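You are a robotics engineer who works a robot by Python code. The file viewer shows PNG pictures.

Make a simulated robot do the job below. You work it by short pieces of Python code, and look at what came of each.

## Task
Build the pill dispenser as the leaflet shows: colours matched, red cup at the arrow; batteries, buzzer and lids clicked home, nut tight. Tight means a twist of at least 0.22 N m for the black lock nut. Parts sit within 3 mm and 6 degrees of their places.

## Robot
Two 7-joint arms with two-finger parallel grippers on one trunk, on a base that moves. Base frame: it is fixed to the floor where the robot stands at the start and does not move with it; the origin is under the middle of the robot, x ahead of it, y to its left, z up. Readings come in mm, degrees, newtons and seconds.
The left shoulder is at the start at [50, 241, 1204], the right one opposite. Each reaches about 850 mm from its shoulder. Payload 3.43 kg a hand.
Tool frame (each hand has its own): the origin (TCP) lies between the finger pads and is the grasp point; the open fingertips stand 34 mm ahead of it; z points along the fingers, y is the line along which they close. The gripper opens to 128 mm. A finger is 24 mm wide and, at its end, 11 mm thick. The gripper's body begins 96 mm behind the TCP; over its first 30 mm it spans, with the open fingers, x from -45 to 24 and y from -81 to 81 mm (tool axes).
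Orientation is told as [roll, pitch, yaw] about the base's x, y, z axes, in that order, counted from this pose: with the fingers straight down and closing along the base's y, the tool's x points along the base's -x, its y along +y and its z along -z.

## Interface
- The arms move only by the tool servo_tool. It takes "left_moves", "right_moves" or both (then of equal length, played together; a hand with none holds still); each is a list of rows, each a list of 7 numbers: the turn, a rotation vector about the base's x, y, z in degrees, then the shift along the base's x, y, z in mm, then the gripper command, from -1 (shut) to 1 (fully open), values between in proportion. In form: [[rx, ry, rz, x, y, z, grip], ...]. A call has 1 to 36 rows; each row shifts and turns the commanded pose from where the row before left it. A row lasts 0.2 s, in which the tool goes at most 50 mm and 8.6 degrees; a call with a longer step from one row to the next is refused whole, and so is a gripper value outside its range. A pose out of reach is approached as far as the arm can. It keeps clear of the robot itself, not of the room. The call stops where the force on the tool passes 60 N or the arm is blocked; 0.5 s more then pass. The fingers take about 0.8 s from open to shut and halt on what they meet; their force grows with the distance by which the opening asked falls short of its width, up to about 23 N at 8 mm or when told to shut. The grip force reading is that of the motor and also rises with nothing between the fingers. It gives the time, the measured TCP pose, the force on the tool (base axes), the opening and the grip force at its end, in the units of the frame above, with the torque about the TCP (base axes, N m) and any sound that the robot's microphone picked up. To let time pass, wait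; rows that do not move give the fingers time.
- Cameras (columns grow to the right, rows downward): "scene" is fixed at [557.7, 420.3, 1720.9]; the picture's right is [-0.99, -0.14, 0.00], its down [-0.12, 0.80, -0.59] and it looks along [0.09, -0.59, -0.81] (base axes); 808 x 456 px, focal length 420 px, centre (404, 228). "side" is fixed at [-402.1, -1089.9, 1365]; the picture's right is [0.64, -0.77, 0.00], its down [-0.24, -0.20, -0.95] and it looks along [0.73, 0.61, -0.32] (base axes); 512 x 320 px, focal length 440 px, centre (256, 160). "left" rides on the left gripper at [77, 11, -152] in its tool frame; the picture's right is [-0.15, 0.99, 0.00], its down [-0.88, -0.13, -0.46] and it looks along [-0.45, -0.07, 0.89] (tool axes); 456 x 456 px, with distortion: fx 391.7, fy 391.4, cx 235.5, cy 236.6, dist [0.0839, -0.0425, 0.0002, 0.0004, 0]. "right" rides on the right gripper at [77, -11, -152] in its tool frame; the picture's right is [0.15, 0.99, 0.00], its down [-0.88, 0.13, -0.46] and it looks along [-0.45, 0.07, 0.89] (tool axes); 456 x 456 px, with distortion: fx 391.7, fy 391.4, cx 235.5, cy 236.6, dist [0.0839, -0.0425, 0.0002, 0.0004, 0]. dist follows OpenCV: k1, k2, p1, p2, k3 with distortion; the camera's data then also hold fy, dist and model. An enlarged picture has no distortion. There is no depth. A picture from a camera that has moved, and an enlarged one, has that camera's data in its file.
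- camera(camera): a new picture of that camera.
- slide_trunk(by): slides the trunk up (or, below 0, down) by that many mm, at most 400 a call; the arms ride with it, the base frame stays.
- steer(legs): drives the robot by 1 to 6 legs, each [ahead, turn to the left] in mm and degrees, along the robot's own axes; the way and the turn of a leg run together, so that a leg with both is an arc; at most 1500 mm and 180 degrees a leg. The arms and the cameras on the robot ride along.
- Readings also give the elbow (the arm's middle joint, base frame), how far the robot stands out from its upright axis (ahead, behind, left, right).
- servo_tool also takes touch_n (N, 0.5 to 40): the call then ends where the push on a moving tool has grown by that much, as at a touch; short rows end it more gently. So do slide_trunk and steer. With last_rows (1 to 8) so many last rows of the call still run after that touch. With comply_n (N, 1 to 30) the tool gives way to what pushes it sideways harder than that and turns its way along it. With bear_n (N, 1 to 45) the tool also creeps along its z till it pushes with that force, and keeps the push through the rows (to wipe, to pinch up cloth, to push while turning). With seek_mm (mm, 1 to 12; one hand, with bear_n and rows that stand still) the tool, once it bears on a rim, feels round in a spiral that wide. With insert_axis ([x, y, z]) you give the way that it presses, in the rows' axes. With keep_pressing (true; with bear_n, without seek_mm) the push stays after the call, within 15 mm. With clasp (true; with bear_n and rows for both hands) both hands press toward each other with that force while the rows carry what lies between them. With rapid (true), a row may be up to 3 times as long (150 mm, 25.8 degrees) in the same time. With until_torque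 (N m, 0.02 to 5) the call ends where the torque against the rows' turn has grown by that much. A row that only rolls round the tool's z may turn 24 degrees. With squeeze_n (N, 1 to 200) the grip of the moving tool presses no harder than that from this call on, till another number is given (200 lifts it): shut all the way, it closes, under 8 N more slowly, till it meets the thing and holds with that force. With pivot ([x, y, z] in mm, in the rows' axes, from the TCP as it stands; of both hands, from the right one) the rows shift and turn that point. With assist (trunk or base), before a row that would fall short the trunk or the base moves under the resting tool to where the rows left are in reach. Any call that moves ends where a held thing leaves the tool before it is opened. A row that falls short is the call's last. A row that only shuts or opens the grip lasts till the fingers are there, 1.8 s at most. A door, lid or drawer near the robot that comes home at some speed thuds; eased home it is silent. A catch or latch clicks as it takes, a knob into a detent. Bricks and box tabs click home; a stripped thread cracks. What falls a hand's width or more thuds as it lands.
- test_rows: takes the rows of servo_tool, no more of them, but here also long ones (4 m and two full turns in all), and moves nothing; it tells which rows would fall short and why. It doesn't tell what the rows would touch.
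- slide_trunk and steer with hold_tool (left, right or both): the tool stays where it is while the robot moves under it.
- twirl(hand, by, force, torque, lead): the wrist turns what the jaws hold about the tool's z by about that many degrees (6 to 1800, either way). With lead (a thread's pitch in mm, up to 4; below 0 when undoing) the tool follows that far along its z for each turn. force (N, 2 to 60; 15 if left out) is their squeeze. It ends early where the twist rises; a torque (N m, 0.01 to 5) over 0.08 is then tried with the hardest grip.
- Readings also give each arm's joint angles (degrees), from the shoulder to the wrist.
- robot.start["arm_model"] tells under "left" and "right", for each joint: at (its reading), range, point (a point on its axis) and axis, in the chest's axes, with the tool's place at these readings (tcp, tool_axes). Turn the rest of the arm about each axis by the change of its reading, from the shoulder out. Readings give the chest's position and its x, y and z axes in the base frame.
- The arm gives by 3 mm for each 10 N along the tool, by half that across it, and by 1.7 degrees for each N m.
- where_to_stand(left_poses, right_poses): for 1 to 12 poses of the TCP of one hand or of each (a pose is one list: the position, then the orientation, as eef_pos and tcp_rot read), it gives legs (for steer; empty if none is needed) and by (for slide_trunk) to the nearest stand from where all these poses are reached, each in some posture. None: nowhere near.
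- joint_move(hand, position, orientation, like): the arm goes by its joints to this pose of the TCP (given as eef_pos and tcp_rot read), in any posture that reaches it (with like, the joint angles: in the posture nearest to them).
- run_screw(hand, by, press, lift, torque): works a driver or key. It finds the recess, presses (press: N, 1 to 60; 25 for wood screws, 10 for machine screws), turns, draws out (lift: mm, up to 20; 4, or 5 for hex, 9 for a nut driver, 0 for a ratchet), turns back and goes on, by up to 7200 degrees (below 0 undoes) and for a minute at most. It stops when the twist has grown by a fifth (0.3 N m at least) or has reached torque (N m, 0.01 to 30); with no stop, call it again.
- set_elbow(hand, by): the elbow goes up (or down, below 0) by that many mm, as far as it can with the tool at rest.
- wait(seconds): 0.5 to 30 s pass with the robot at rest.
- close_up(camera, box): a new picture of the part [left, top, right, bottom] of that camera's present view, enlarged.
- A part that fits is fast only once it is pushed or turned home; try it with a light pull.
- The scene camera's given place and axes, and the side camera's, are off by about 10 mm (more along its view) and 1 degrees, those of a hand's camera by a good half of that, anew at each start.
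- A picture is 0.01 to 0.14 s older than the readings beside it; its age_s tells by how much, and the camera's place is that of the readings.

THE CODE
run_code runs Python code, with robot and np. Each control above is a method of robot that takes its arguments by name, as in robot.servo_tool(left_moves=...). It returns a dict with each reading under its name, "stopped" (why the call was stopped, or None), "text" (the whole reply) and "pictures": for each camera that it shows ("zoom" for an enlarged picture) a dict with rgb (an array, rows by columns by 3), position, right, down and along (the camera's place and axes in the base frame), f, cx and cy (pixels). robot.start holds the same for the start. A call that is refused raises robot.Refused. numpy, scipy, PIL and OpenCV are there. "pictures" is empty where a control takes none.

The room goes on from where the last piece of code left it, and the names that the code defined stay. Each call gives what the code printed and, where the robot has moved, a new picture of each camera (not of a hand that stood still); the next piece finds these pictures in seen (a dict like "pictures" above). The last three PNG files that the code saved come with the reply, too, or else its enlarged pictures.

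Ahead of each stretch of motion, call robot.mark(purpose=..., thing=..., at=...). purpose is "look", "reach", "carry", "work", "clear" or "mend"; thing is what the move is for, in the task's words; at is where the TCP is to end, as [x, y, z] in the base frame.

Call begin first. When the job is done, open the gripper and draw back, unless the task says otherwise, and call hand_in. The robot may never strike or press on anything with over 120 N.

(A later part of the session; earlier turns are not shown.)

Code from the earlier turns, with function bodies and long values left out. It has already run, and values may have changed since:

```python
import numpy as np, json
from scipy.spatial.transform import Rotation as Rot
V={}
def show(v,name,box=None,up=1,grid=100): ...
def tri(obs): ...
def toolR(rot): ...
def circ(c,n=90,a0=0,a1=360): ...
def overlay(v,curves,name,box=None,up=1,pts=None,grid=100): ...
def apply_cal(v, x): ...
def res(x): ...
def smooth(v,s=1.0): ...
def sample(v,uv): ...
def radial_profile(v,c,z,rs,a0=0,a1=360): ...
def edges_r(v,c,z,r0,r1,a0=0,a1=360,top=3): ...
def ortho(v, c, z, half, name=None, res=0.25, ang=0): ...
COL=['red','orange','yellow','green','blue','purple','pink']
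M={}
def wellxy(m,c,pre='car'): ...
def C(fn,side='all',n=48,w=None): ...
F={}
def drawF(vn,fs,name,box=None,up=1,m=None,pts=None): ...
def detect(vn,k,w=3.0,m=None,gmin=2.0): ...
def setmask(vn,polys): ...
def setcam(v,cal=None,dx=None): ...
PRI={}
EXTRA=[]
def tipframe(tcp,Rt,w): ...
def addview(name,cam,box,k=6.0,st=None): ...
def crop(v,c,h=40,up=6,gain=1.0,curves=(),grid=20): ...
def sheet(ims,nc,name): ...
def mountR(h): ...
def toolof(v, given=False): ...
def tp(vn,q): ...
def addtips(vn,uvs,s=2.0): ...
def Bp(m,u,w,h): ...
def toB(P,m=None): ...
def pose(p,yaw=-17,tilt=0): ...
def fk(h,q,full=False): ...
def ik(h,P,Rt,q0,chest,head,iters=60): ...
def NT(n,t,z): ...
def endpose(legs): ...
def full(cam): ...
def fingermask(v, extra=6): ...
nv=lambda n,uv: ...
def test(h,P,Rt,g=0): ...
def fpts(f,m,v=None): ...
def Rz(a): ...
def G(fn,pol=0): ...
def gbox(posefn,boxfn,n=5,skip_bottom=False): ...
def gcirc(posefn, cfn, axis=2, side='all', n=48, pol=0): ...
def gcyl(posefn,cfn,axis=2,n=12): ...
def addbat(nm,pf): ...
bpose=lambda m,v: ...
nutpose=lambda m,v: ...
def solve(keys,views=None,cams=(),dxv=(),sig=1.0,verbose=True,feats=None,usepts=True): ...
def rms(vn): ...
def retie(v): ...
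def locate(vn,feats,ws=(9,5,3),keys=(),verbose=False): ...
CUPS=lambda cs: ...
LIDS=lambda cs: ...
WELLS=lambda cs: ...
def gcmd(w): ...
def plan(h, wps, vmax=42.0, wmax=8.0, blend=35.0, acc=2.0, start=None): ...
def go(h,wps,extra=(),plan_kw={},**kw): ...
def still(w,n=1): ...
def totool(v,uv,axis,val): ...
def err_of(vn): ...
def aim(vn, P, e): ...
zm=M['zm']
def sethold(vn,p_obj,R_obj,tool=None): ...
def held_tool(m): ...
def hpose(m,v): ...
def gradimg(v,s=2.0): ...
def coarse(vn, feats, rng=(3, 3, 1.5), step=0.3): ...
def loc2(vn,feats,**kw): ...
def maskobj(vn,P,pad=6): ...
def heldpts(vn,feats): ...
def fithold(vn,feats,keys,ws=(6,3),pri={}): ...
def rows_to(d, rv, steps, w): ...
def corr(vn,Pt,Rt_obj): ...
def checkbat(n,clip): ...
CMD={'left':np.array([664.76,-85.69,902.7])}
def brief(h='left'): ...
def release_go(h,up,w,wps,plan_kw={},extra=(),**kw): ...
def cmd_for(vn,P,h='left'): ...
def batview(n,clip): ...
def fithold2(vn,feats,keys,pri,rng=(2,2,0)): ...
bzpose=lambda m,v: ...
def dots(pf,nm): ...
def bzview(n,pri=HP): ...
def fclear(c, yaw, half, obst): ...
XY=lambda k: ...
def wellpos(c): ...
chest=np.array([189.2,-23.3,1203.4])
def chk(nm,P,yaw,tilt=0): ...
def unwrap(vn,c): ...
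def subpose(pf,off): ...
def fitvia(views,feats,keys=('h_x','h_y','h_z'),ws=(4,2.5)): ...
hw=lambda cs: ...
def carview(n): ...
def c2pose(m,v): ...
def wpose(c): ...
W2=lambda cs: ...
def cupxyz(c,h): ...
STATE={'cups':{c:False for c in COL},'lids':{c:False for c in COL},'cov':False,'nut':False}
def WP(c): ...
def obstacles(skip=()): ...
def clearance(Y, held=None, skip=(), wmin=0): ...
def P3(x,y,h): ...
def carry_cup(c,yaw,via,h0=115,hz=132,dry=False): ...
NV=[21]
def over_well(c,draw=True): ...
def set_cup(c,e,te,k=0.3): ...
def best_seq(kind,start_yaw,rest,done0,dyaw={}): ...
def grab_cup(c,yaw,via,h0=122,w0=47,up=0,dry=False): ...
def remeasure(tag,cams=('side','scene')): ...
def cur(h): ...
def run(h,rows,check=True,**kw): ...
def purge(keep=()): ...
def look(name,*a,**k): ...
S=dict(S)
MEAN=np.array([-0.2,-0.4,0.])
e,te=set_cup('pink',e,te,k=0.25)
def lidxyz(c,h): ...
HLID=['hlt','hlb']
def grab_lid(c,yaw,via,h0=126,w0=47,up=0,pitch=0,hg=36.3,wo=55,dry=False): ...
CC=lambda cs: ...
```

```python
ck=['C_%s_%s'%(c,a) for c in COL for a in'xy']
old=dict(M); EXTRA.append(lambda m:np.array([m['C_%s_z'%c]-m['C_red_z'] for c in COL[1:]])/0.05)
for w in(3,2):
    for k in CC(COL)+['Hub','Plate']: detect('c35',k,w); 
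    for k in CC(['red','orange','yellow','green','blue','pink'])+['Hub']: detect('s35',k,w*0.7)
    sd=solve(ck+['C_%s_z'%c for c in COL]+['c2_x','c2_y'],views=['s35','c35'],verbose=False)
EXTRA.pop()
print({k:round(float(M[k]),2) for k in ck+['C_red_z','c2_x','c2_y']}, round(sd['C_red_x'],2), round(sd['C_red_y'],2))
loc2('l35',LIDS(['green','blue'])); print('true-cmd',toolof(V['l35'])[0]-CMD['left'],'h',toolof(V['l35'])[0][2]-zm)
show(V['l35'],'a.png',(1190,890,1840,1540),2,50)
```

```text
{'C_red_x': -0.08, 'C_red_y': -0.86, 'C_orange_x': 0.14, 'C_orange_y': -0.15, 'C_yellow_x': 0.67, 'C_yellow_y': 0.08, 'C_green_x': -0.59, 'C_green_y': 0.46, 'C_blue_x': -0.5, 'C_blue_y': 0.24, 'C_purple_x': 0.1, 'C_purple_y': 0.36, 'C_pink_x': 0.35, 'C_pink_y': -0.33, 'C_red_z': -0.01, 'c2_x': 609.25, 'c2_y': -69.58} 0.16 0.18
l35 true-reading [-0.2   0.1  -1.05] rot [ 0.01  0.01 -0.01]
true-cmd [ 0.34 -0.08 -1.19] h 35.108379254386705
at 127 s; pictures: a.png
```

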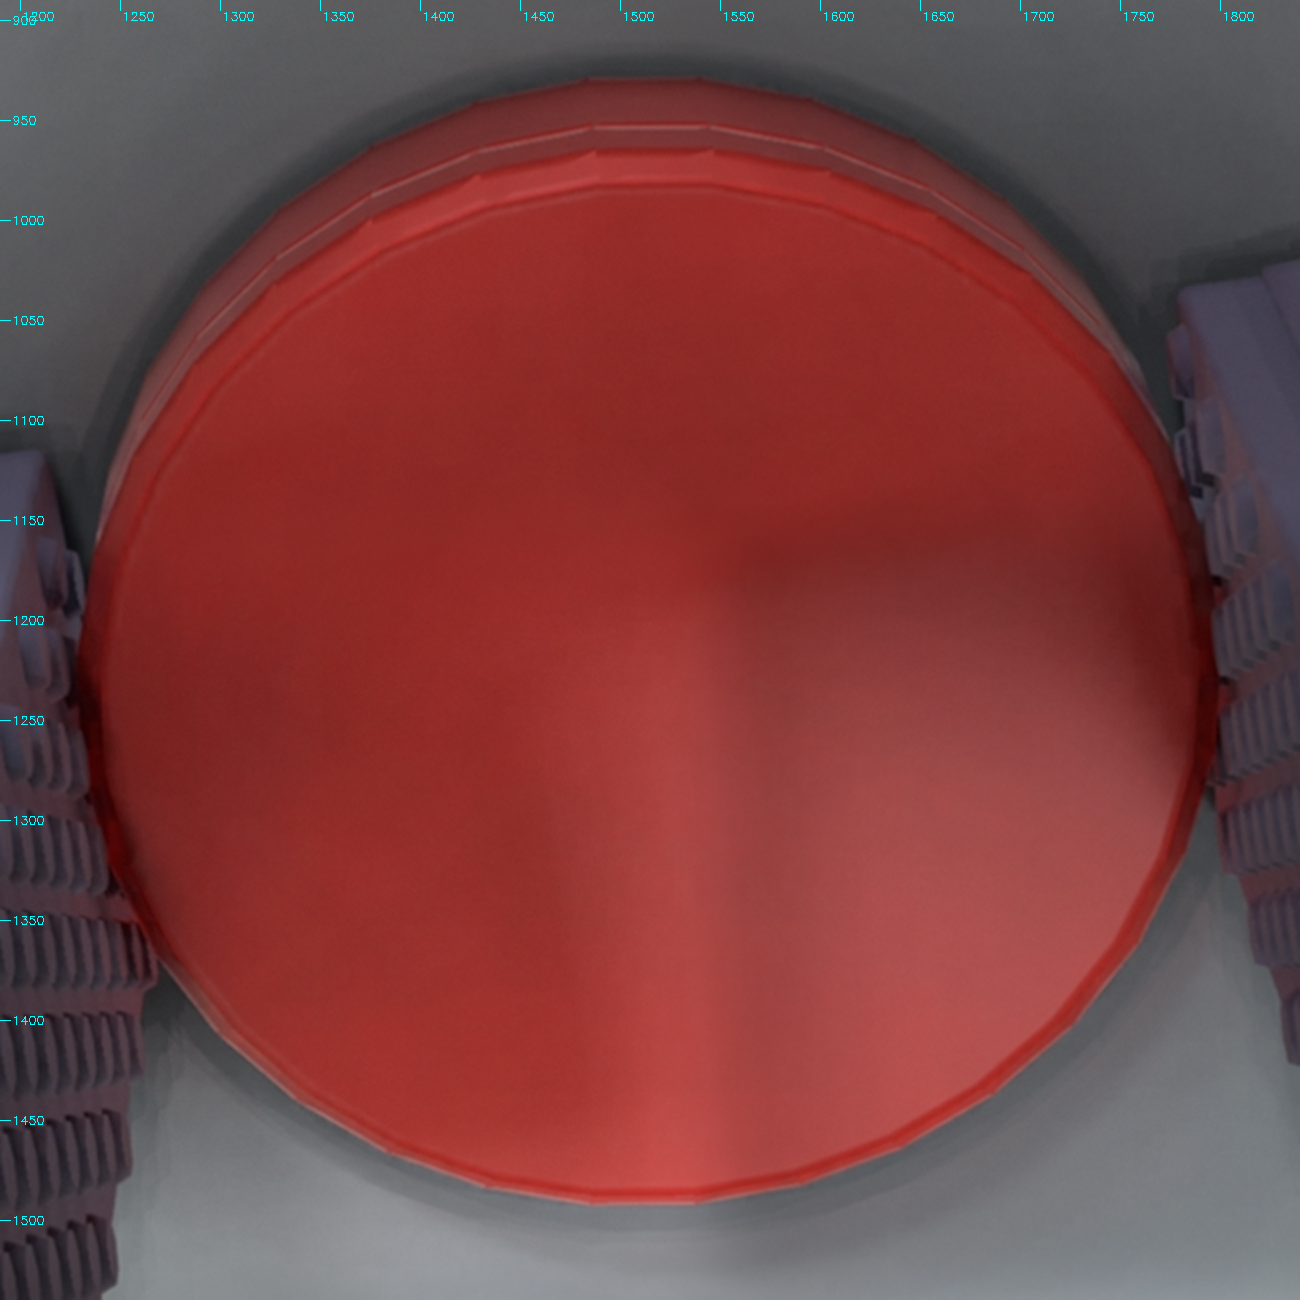

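```python
MEAN=np.array([-0.1,-0.4,-0.6])
def CUPTOP(c): return wpose(c)(M,None)[0]+[M['C_'+c+'_x'],M['C_'+c+'_y'],M['hpl']+M['C_'+c+'_z']+M['hcup']]
LK=['h_x','h_y','h_z']
def hold_at_grasp(n,c,others):
    # the lid still lies on the mat: its height in the hand follows from the hand's height
    p,Rt=toolof(V[n]); sethold(None,lidxyz(c,0),np.eye(3),tool=(p,Rt)); fithold2(n,HLID,LK,{'h_z':(0,.3)},rng=(1.5,1.5,0))
hold_at_grasp('l35','red',None)
for c in COL:
    M['L_'+c+'_x']=0.;M['L_'+c+'_y']=0.
    pf=lambda m,v,c=c:(wpose(c)(m,v)[0]+[m['C_'+c+'_x']+m['L_'+c+'_x'],m['C_'+c+'_y']+m['L_'+c+'_y'],m['hpl']+m['hcup']-m['Ldep']],c2pose(m,v)[1])
    F['Lt_'+c]=gcirc(pf,lambda m:(m['hlid'],m['rl']),2,'far'); F['Lb_'+c]=gcirc(pf,lambda m:(0,m['rl']),2,'near')
    F['Wb_'+c]=gcirc(wpose(c),lambda m:(m['hpl'],m['rwo']),2,'near')
M['Ldep']=7.
def carry_lid(c,yaw,via,h0=105,hz=126,pitch=0,gap=3.5,dry=False):
    q,_=held_tool(M); R=toolR([0,pitch,yaw]); T=CUPTOP(c)+[0,0,gap]-R@q-MEAN; p=CMD['left']
    wps=[(P3(p[0],p[1],h0),None,0)]+via+[(P3(T[0],T[1],hz),[0,pitch,yaw],0),(T+[0,0,2],None,0)]
    rows,Y=plan('left',wps,blend=[25]+[40]*len(via)+[10],vmax=38); cl=clearance(Y,(22.4,q[2]),('lid_'+c,),44); print(len(rows),cl)
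    rows+=[[0,0,0,0,0,-2.,-1]]
    if dry: print(robot.test_rows(left_moves=rows)['text']); return
    assert cl[0][1]>3
    robot.mark(purpose="carry",thing=c+" lid",at=list(T-[0,0,gap+7])); run('left',rows)
def over_cup(c,draw=True,zs=0.3):
    n='l%d'%NV[0]; NV[0]+=1; look(n); maskobj(n,heldpts(n,HLID))
    fs=['Hub','Plate','shtop']+[k for o in COL if o!=c for k in(('Lt_'+o,) if STATE['lids'][o] else('Co_'+o,'Ci_'+o))]
    loc2(n,fs); z0=M['h_z']; fithold2(n,HLID,LK,{'h_z':(z0,zs)},rng=(1,1,0))
    p,R=hpose(M,V[n]); e=p-CUPTOP(c); te=toolof(V[n])[0]-CMD['left']; print(c,'lid - rim',e,'lean',np.degrees(R[:2,2]),'true-cmd',te)
    if draw: drawF(n,HLID+fs+['Wb_'+c,'Wo_'+c],'a.png',None,0.45)
    v=addview('s'+n,'side',[175,125,265,185]); v['via']=n
    if draw: drawF('s'+n,HLID+['Co_'+c,'Hub'],'b.png',None,2.2)
    return e,te
NV[0]=36
carry_lid('red',65,[(P3(590,-5,128),None,0)],h0=115)
e,te=over_cup('red')
```

```text
held at [ 0.61  0.29 35.11]
hold {'h_x': (0.23, 0.09), 'h_y': (-0.32, 0.05), 'h_z': (-0.07, 0.18)}
12 [('cup_red', 5.9), ('hub', 13.8), ('cup_pink', 18.8), ('cup_orange', 19.5)]
t 130.1 left [543.4, -48.9, 966.3] cmd [542.68 -48.75 966.57] [0.0, 0.0, 64.7] F [-0.2, 0.7, 0.2] T [0.03, -0.03, 0.05] w 43.8 gf 23.4 q [ 91.  59. -91. 140. -90.  90.   5.]
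l36 true-reading [-1.02 -0.25 -0.28] rot [-0.    0.02  0.05]
hold {'h_x': (0.45, 0.08), 'h_y': (-0.33, 0.05), 'h_z': (-0.37, 0.17)}
red lid - rim [-0.29 -0.21  3.85] lean [0.05 0.1 ] true-cmd [-0.3  -0.4  -0.55]
at 130 s; pictures: scene, left, side, a.png, b.png
```

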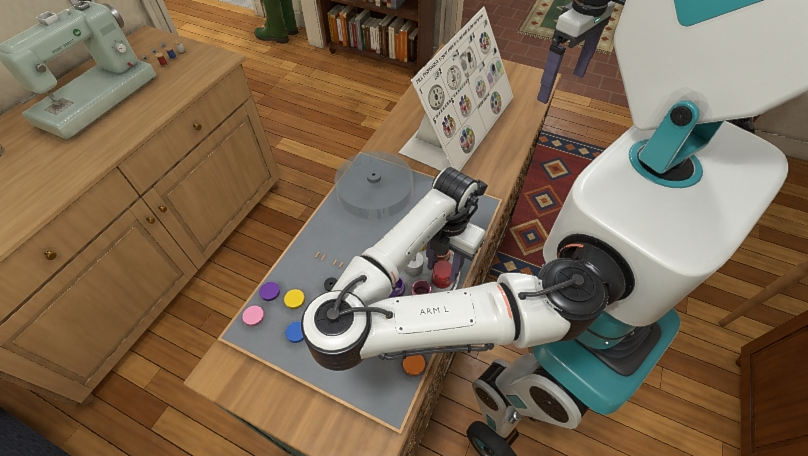

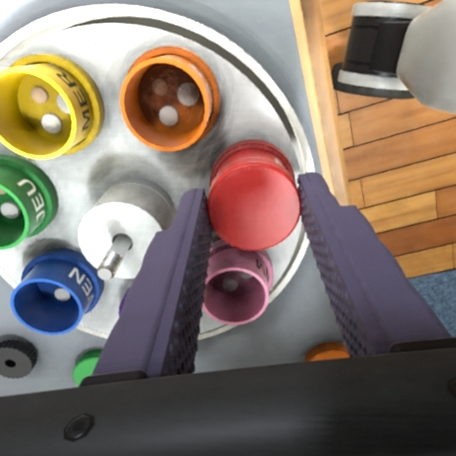

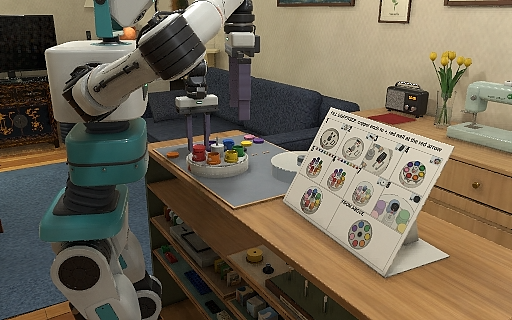

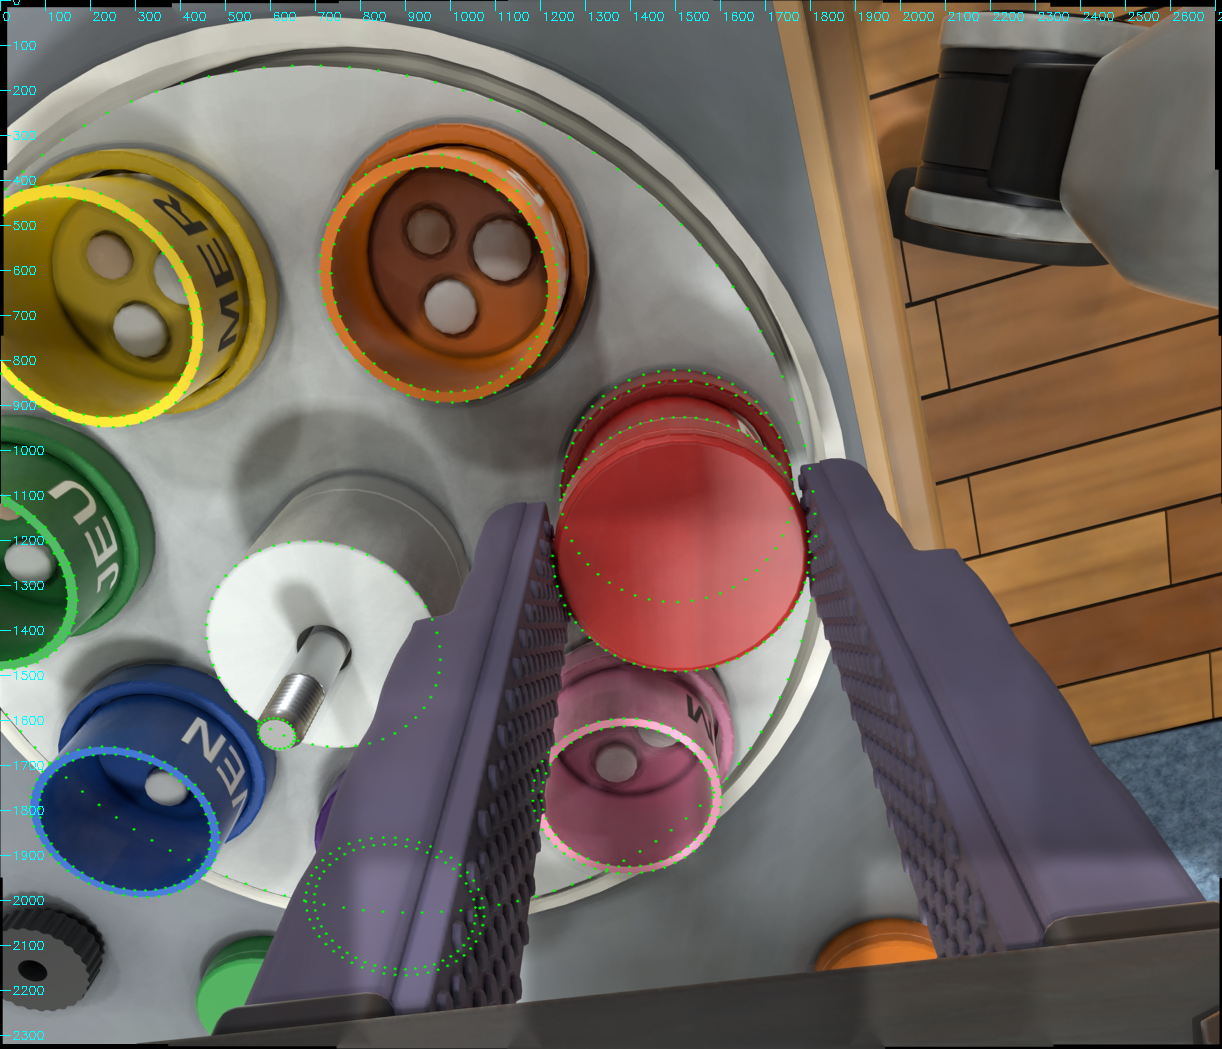

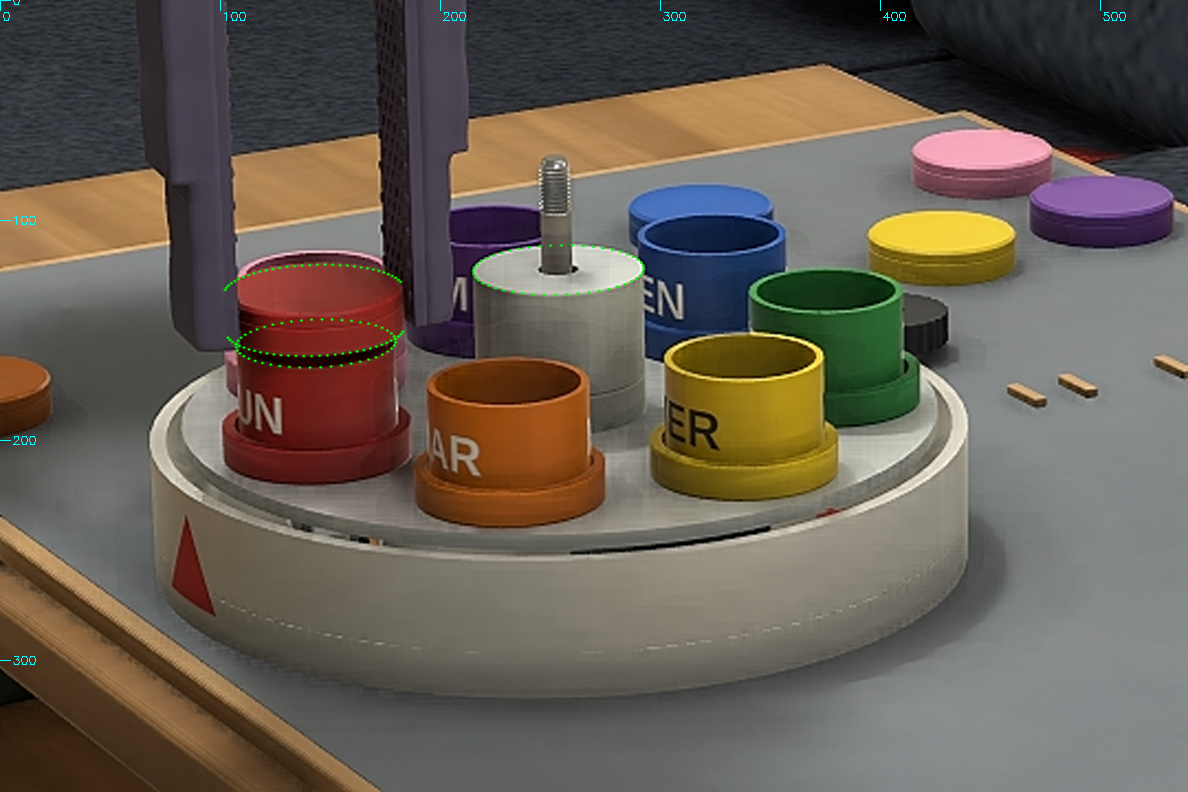

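```python
d=-e*0.9
robot.mark(purpose="work",thing="red lid",at=list(CUPTOP('red')+[0,0,28]))
run('left',rows_to(d,[0,0,0],[(0.8,-0.7),(0.2,-1.5),(0,-1.5),(0,-1.5),(0,-1.5),(0,-1.5),(0,-1.5),(0,-1.5),(0,-1.5)],0),touch_n=4)
e,te=over_cup('red')
```

```text
t 132.2 left [542.2, -49.2, 954.6] cmd [542.94 -48.57 953.87] [0.1, 0.0, 64.6] F [-1.3, -0.1, 2.5] T [0.0, 0.04, -0.03] w 43.8 gf 23.1 q [ 89.  59. -92. 140. -92.  88.   5.]
  >> heard: snap
l37 true-reading [ 2.04 -0.39 -1.81] rot [-0.02 -0.14 -0.07]
hold {'h_x': (0.49, 0.07), 'h_y': (-0.31, 0.05), 'h_z': (-0.46, 0.17)}
red lid - rim [ 1.57 -0.65 -9.3 ] lean [-0.02  0.08] true-cmd [ 1.3  -1.02 -1.09]
at 132 s; pictures: scene, left, side, a.png, b.png
```

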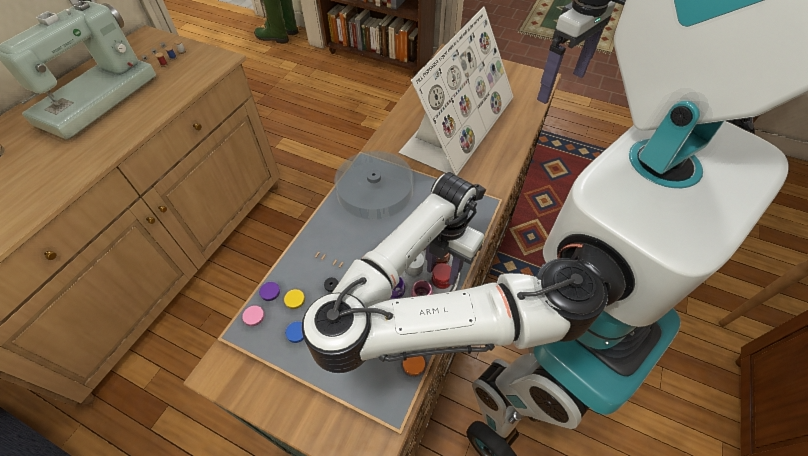

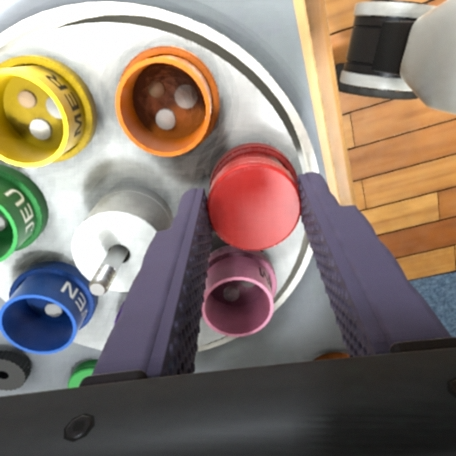

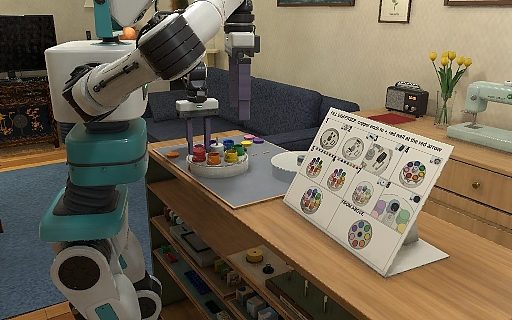

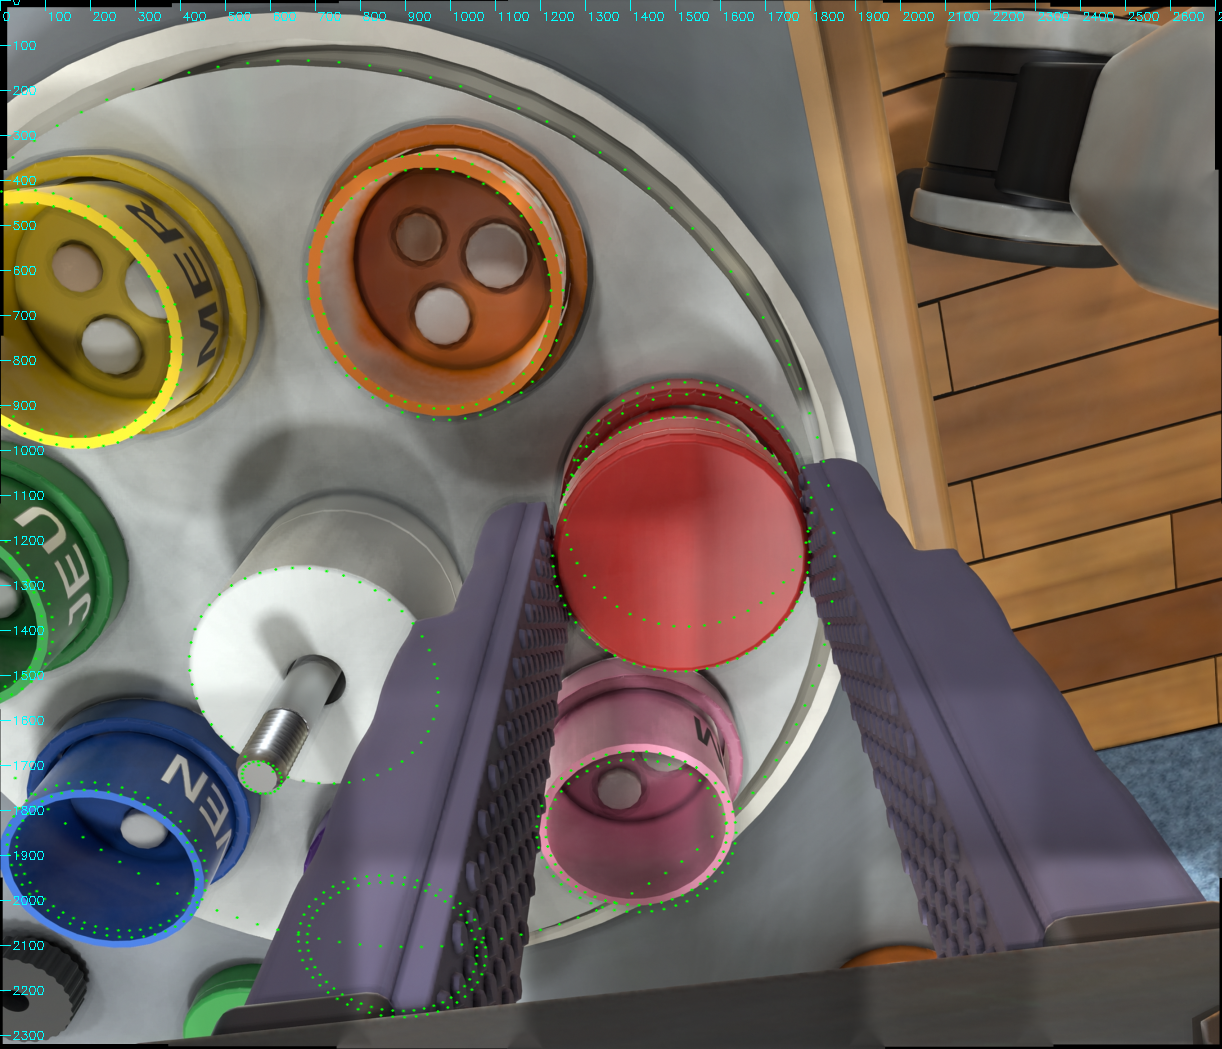

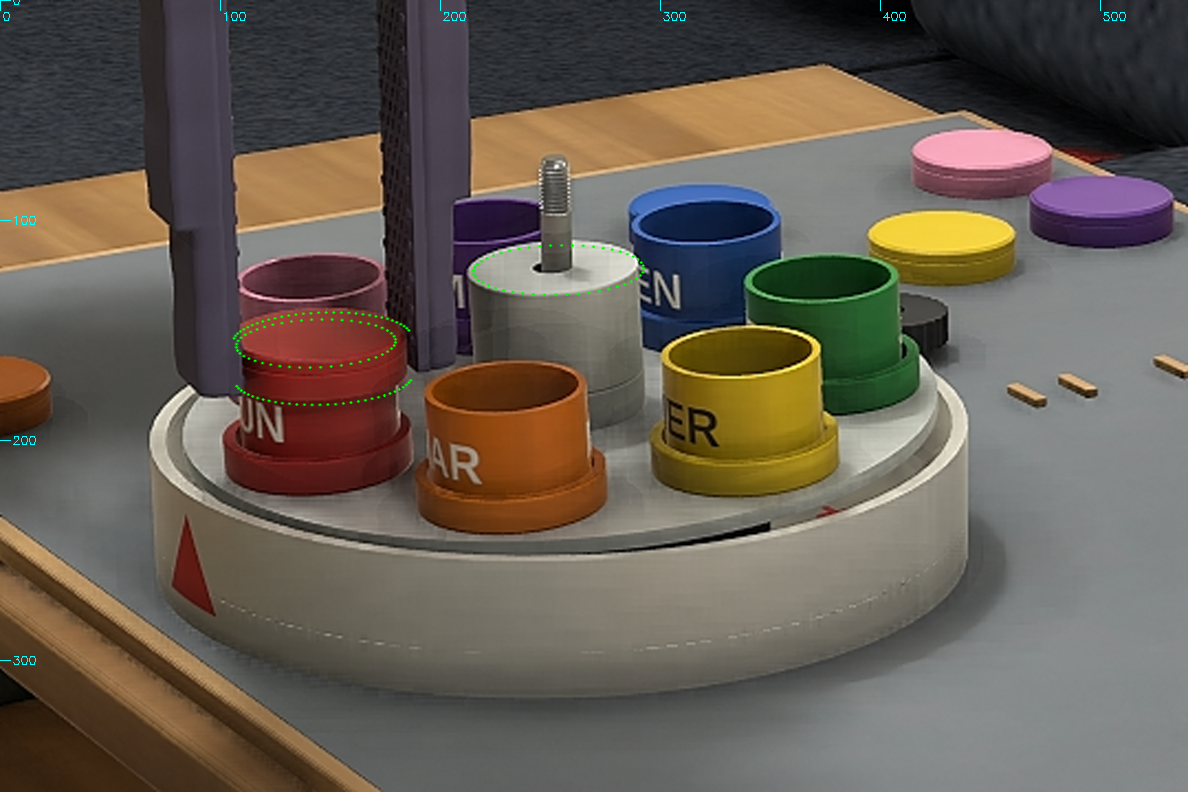

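```python
STATE['lids']['red']=True
grab_lid('blue',85,[(P3(610,20,126),[0,0,70],52)],h0=128,w0=51,up=2.2)
def at_grasp(c):
    n='l%d'%NV[0]; NV[0]+=1; look(n); maskobj(n,heldpts(n,HLID))
    fs=LIDS([o for o in COL if o!=c and not STATE['lids'][o]])+['nuth','nutt','bo','Plate']
    v=V[n]; ok=0
    for k in fs:
        if len(detect(n,k,6))>=8: ok+=1
    if ok>=2: loc2(n,fs)
    else:
        print('few landmarks'); v['dx'][3:]=v['R0']@(CMD['left']+MEAN-toolof(v)[0])*0.6; setcam(v)
    print('true-cmd',toolof(v)[0]-CMD['left'],'h',toolof(v)[0][2]-zm); hold_at_grasp(n,c,None)
    return n
n=at_grasp('blue')
def survey(tag,scene=True,keys=('c2_x','c2_y','c2_a','c2_rx','c2_ry'),cups=True,draw=True):
    vs=['s'+tag]; addview('s'+tag,'side',[175,125,265,185])
    if scene: addview('c'+tag,'scene',[350,225,480,320]); vs.append('c'+tag)
    op=[c for c in COL if not STATE['lids'][c]]; cl=[c for c in COL if STATE['lids'][c]]
    kk=list(keys)+(['C_%s_%s'%(c,a) for c in COL for a in'xy'] if cups else [])
    pr={k:(M[k],0.3) for k in kk if k.startswith('C_')}; PRI.update(pr)
    for w in(4,2):
        for k in CC([c for c in op if c!='purple'])+['Hub']+['Lt_'+c for c in cl]+['Lb_'+c for c in cl if c in('red','orange','yellow','green')]+['Wb_'+c for c in('red','orange','yellow')]: detect('s'+tag,k,w*0.8)
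        if scene:
            for k in CC(op)+['Hub','Plate']+['Lt_'+c for c in cl]+['Wb_'+c for c in COL]: detect('c'+tag,k,w)
        sd=solve(kk,views=vs,verbose=False)
    for k in pr: PRI.pop(k)
    print({k:round(float(M[k]),2) for k in kk})
    fs=CC(op)+['Hub','Plate','bo']+['Lt_'+c for c in cl]+['Lb_'+c for c in cl]
    if draw:
        drawF('s'+tag,fs,'b.png',None,2.5)
        if scene: drawF('c'+tag,fs,'c.png',None,1.4)
survey('38',keys=('c2_x','c2_y','c2_a','c2_rx','c2_ry','Ldep'))
```

```text
12 [('lid_red', 2.7), ('lid_blue', 5.0), ('cup_red', 5.1), ('hub', 9.6)]
t 137.2 left [843.0, 103.8, 893.0] cmd [842.96 104.21 894.24] [-0.1, -0.1, 84.9] F [-0.3, 0.2, 0.1] T [0.0, 0.02, 0.0] w 43.6 gf 22.7 q [ 84.  78. -96.  87. -91.  78. -46.]
held at [ 0.   0.  36.3]
l38 true-reading [0.66 0.16 0.04] rot [ 0.1  -0.09  0.05]
true-cmd [ 0.71 -0.25 -1.21] h 35.69431158522548
held at [ 0.34  0.91 35.69]
hold {'h_x': (0.05, 0.08), 'h_y': (-0.89, 0.06), 'h_z': (-0.38, 0.22)}
{'c2_x': 609.58, 'c2_y': -69.64, 'c2_a': 163.35, 'c2_rx': -0.07, 'c2_ry': -0.0, 'Ldep': 6.41, 'C_red_x': 0.3, 'C_red_y': -0.51, 'C_orange_x': 0.09, 'C_orange_y': -0.03, 'C_yellow_x': 0.58, 'C_yellow_y': 0.15, 'C_green_x': -0.67, 'C_green_y': 0.47, 'C_blue_x': -0.53, 'C_blue_y': 0.21, 'C_purple_x': 0.12, 'C_purple_y': 0.36, 'C_pink_x': 0.39, 'C_pink_y': -0.28}
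at 137 s; pictures: scene, left, side, b.png, c.png
```

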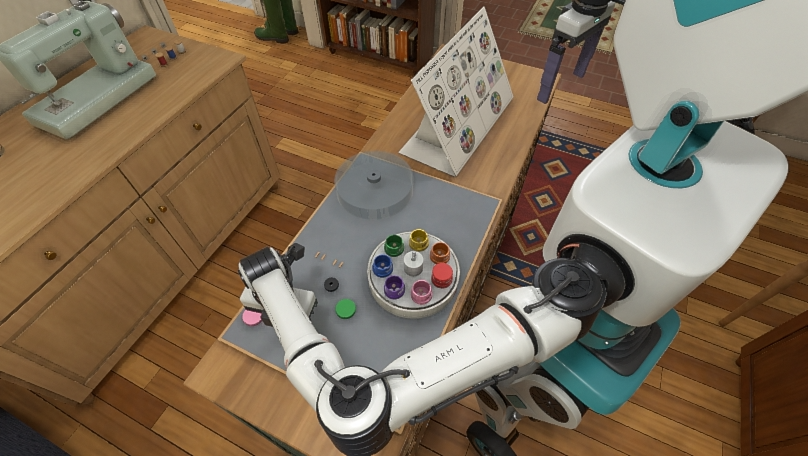

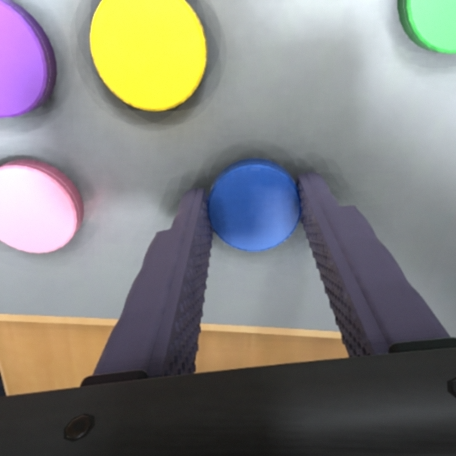

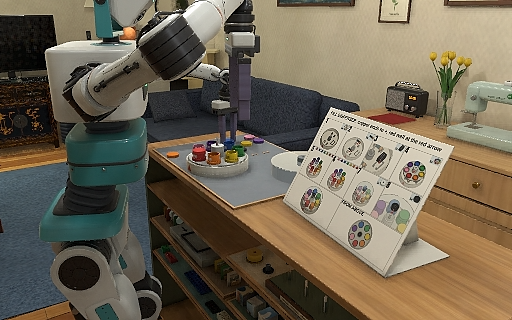

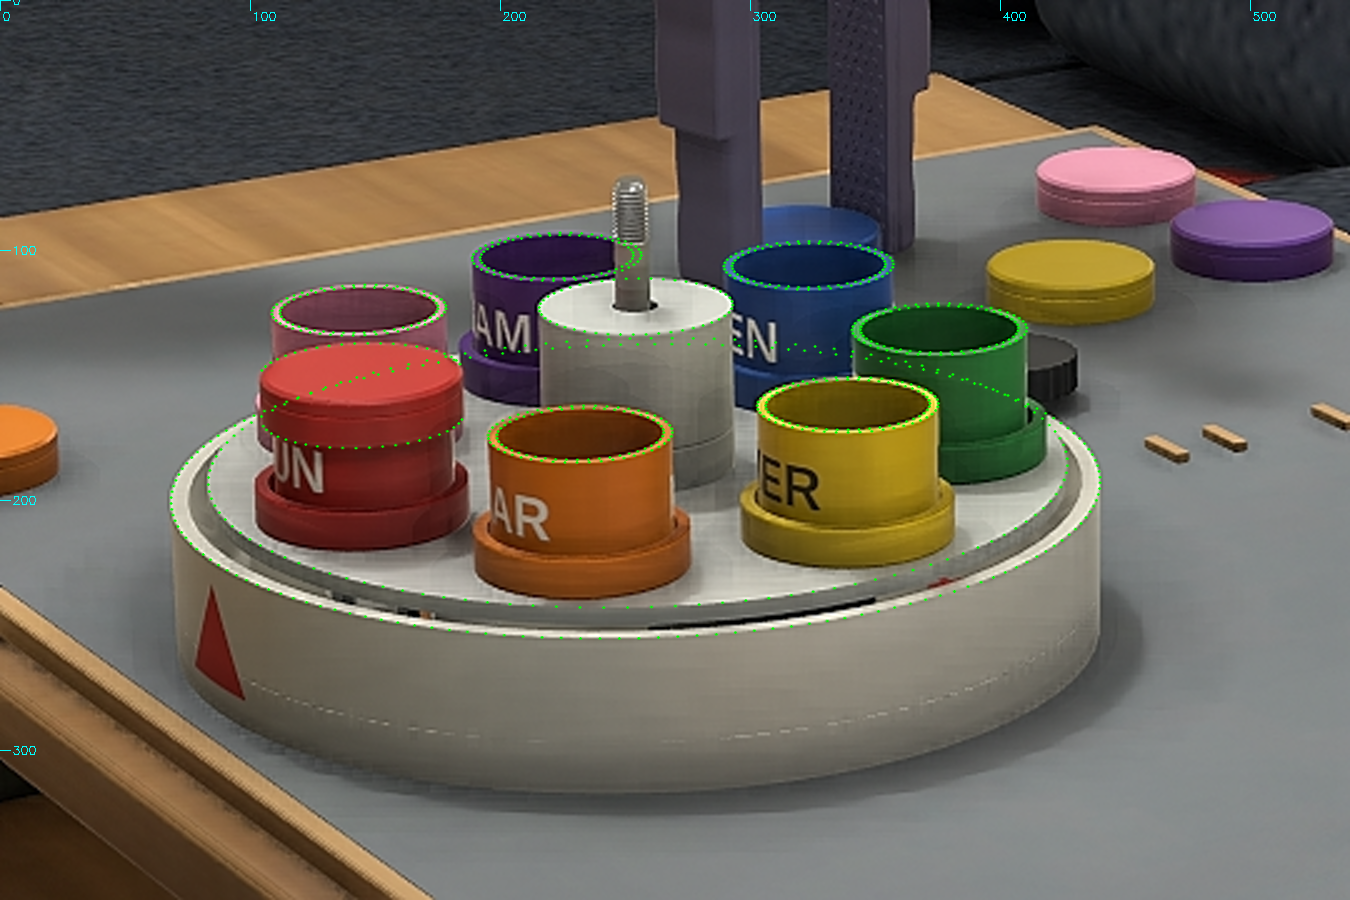

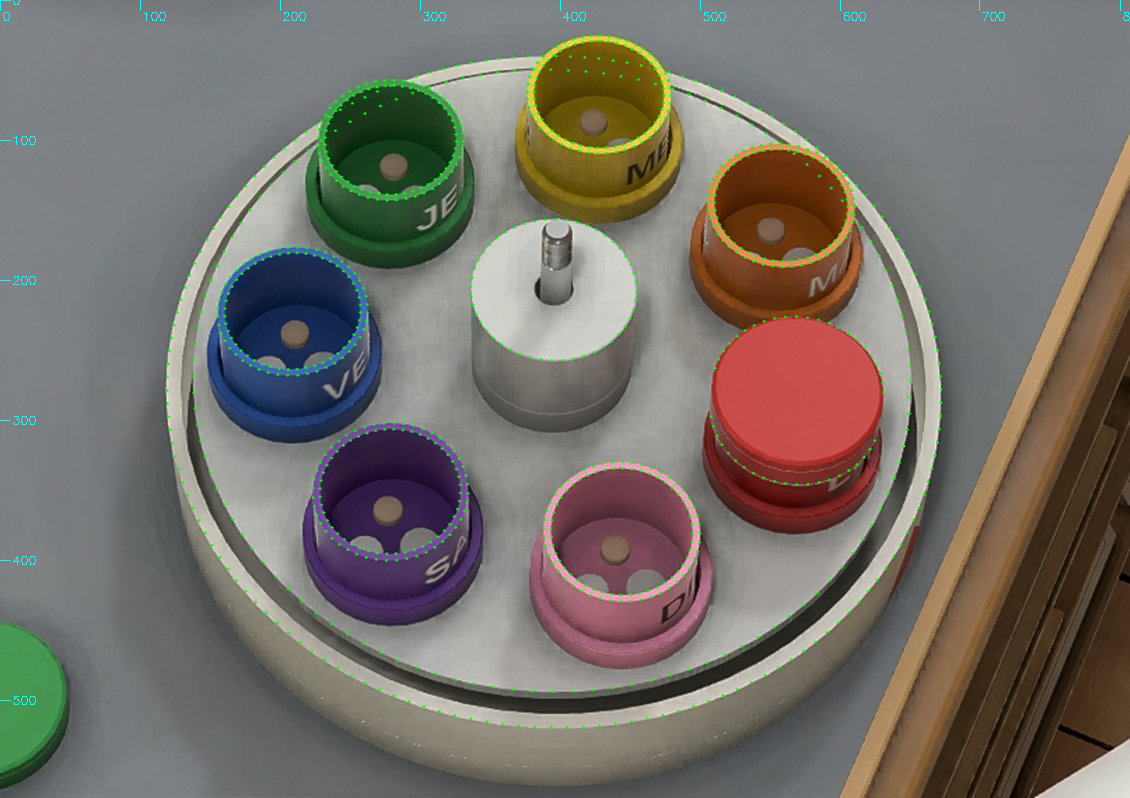

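```python
MEAN=np.array([0.,-0.4,-0.8])
carry_lid('blue',88,[],h0=112)
e,te=over_cup('blue')
```

```text
11 [('cup_blue', 6.1), ('hub', 13.9), ('cup_purple', 17.5), ('cup_green', 20.1)]
t 139.9 left [677.4, -56.4, 967.3] cmd [678.21 -57.62 967.09] [-0.1, -0.1, 87.9] F [0.5, 0.9, 0.0] T [0.0, 0.01, 0.01] w 43.6 gf 23.1 q [ 90.  64. -90. 117. -90.  90.   0.]
l39 true-reading [ 0.03 -0.97 -0.11] rot [ 0.02 -0.01 -0.07]
hold {'h_x': (0.19, 0.08), 'h_y': (-0.86, 0.07), 'h_z': (-0.81, 0.19)}
blue lid - rim [-0.74  0.58  4.82] lean [0.07 0.08] true-cmd [-0.78  0.24  0.09]
at 140 s; pictures: scene, left, side, a.png, b.png
```

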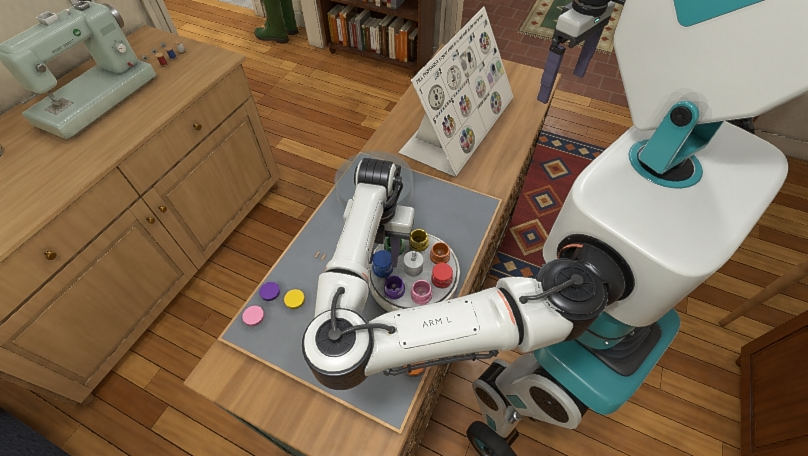

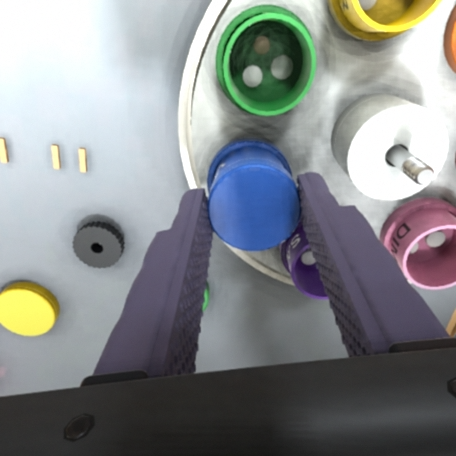

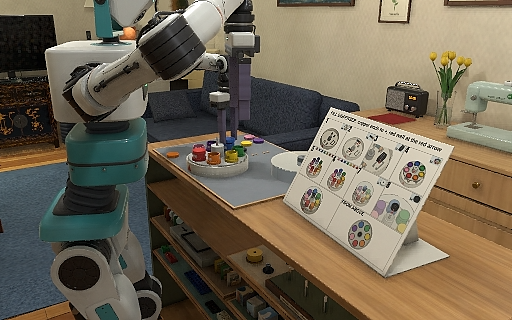

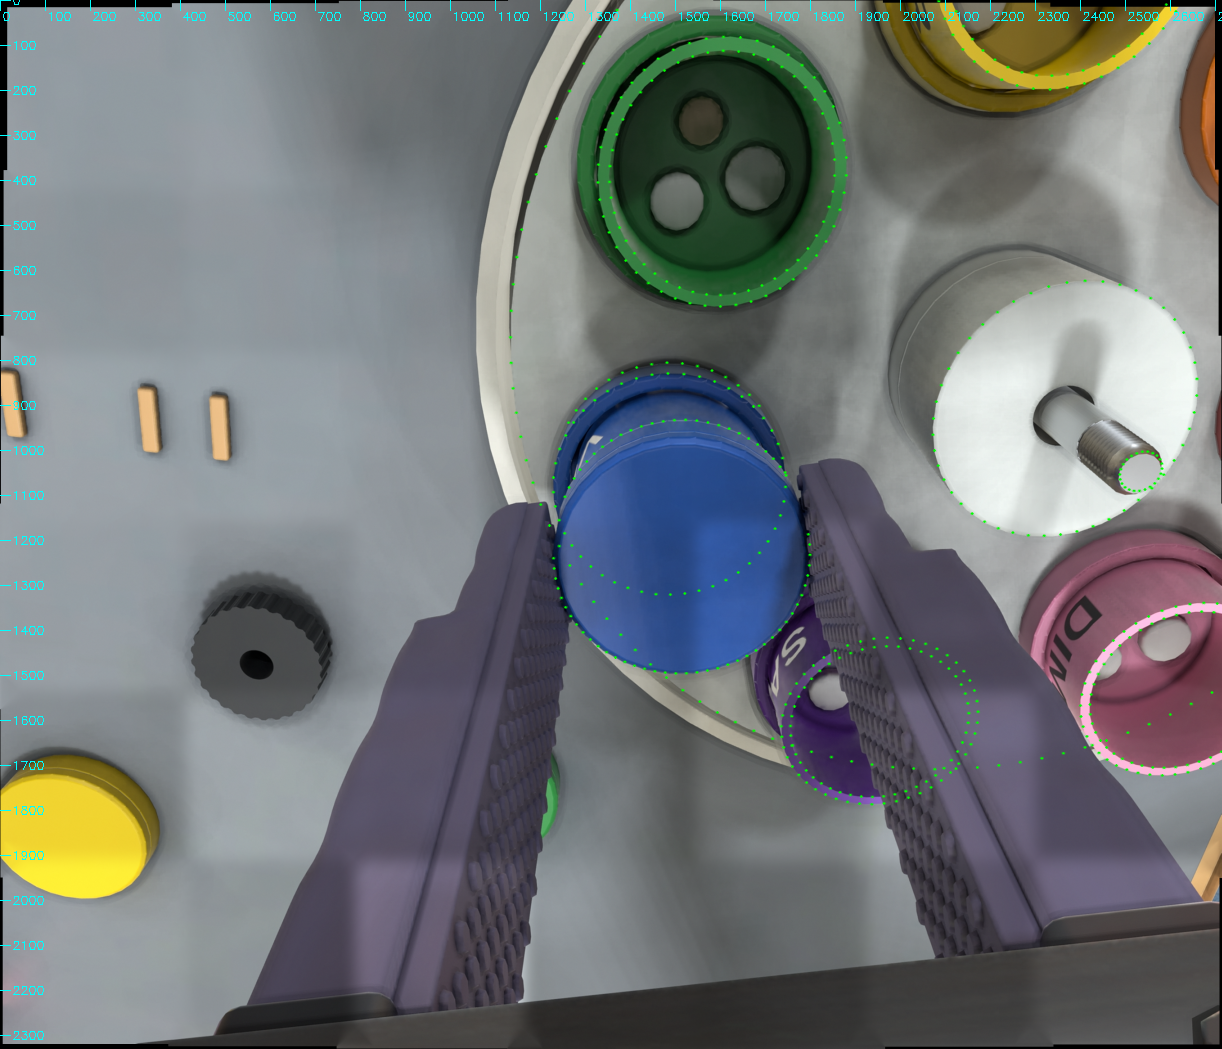

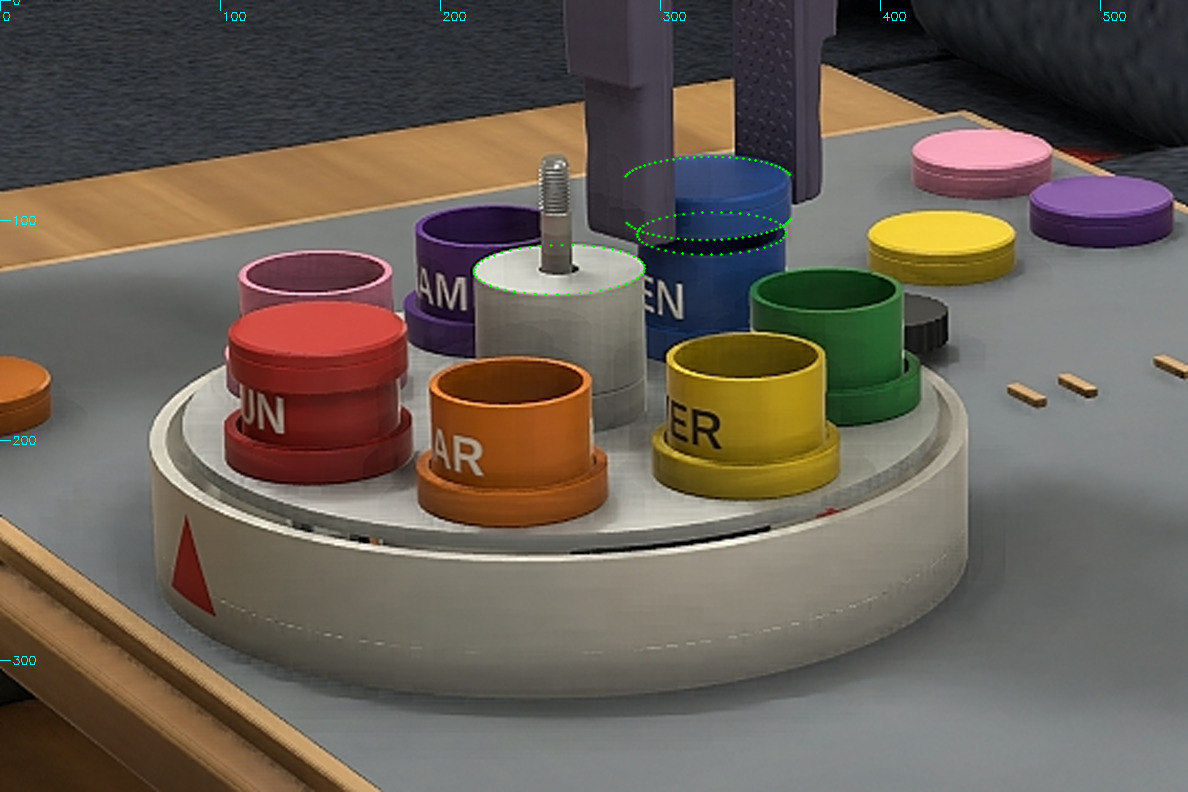

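```python
def push_lid(c,e,te,k=0.25,depth=9.2):
    d=-e+k*(te-MEAN); tot=e[2]+depth-0.4-1.2
    robot.mark(purpose="work",thing=c+" lid",at=list(CUPTOP(c)+[0,0,29]))
    n=int(np.ceil(tot/1.7))
    run('left',rows_to(d,[0,0,0],[(0.8,-0.4),(0.2,-1.2)]+[(0,-tot/n)]*n,0),touch_n=6)
    return 'snap' in S['text']
ok=push_lid('blue',e,te)
e,te=over_cup('blue')
```

```text
t 142.2 left [678.3, -58.1, 953.6] cmd [678.75 -58.03 953.07] [-0.1, -0.1, 87.7] F [0.3, 0.2, 5.5] T [0.0, 0.13, 0.0] w 43.6 gf 22.7 q [ 88.  63. -90. 116. -92.  89.   0.]
  >> heard: snap
l40 true-reading [-0.28 -0.34  0.32] rot [ 0.04 -0.09  0.12]
hold {'h_x': (0.29, 0.08), 'h_y': (-0.85, 0.05), 'h_z': (-1.0, 0.18)}
blue lid - rim [-0.12 -0.58 -8.25] lean [-0.01  0.06] true-cmd [-0.73 -0.41  0.85]
at 142 s; pictures: scene, left, side, a.png, b.png
```

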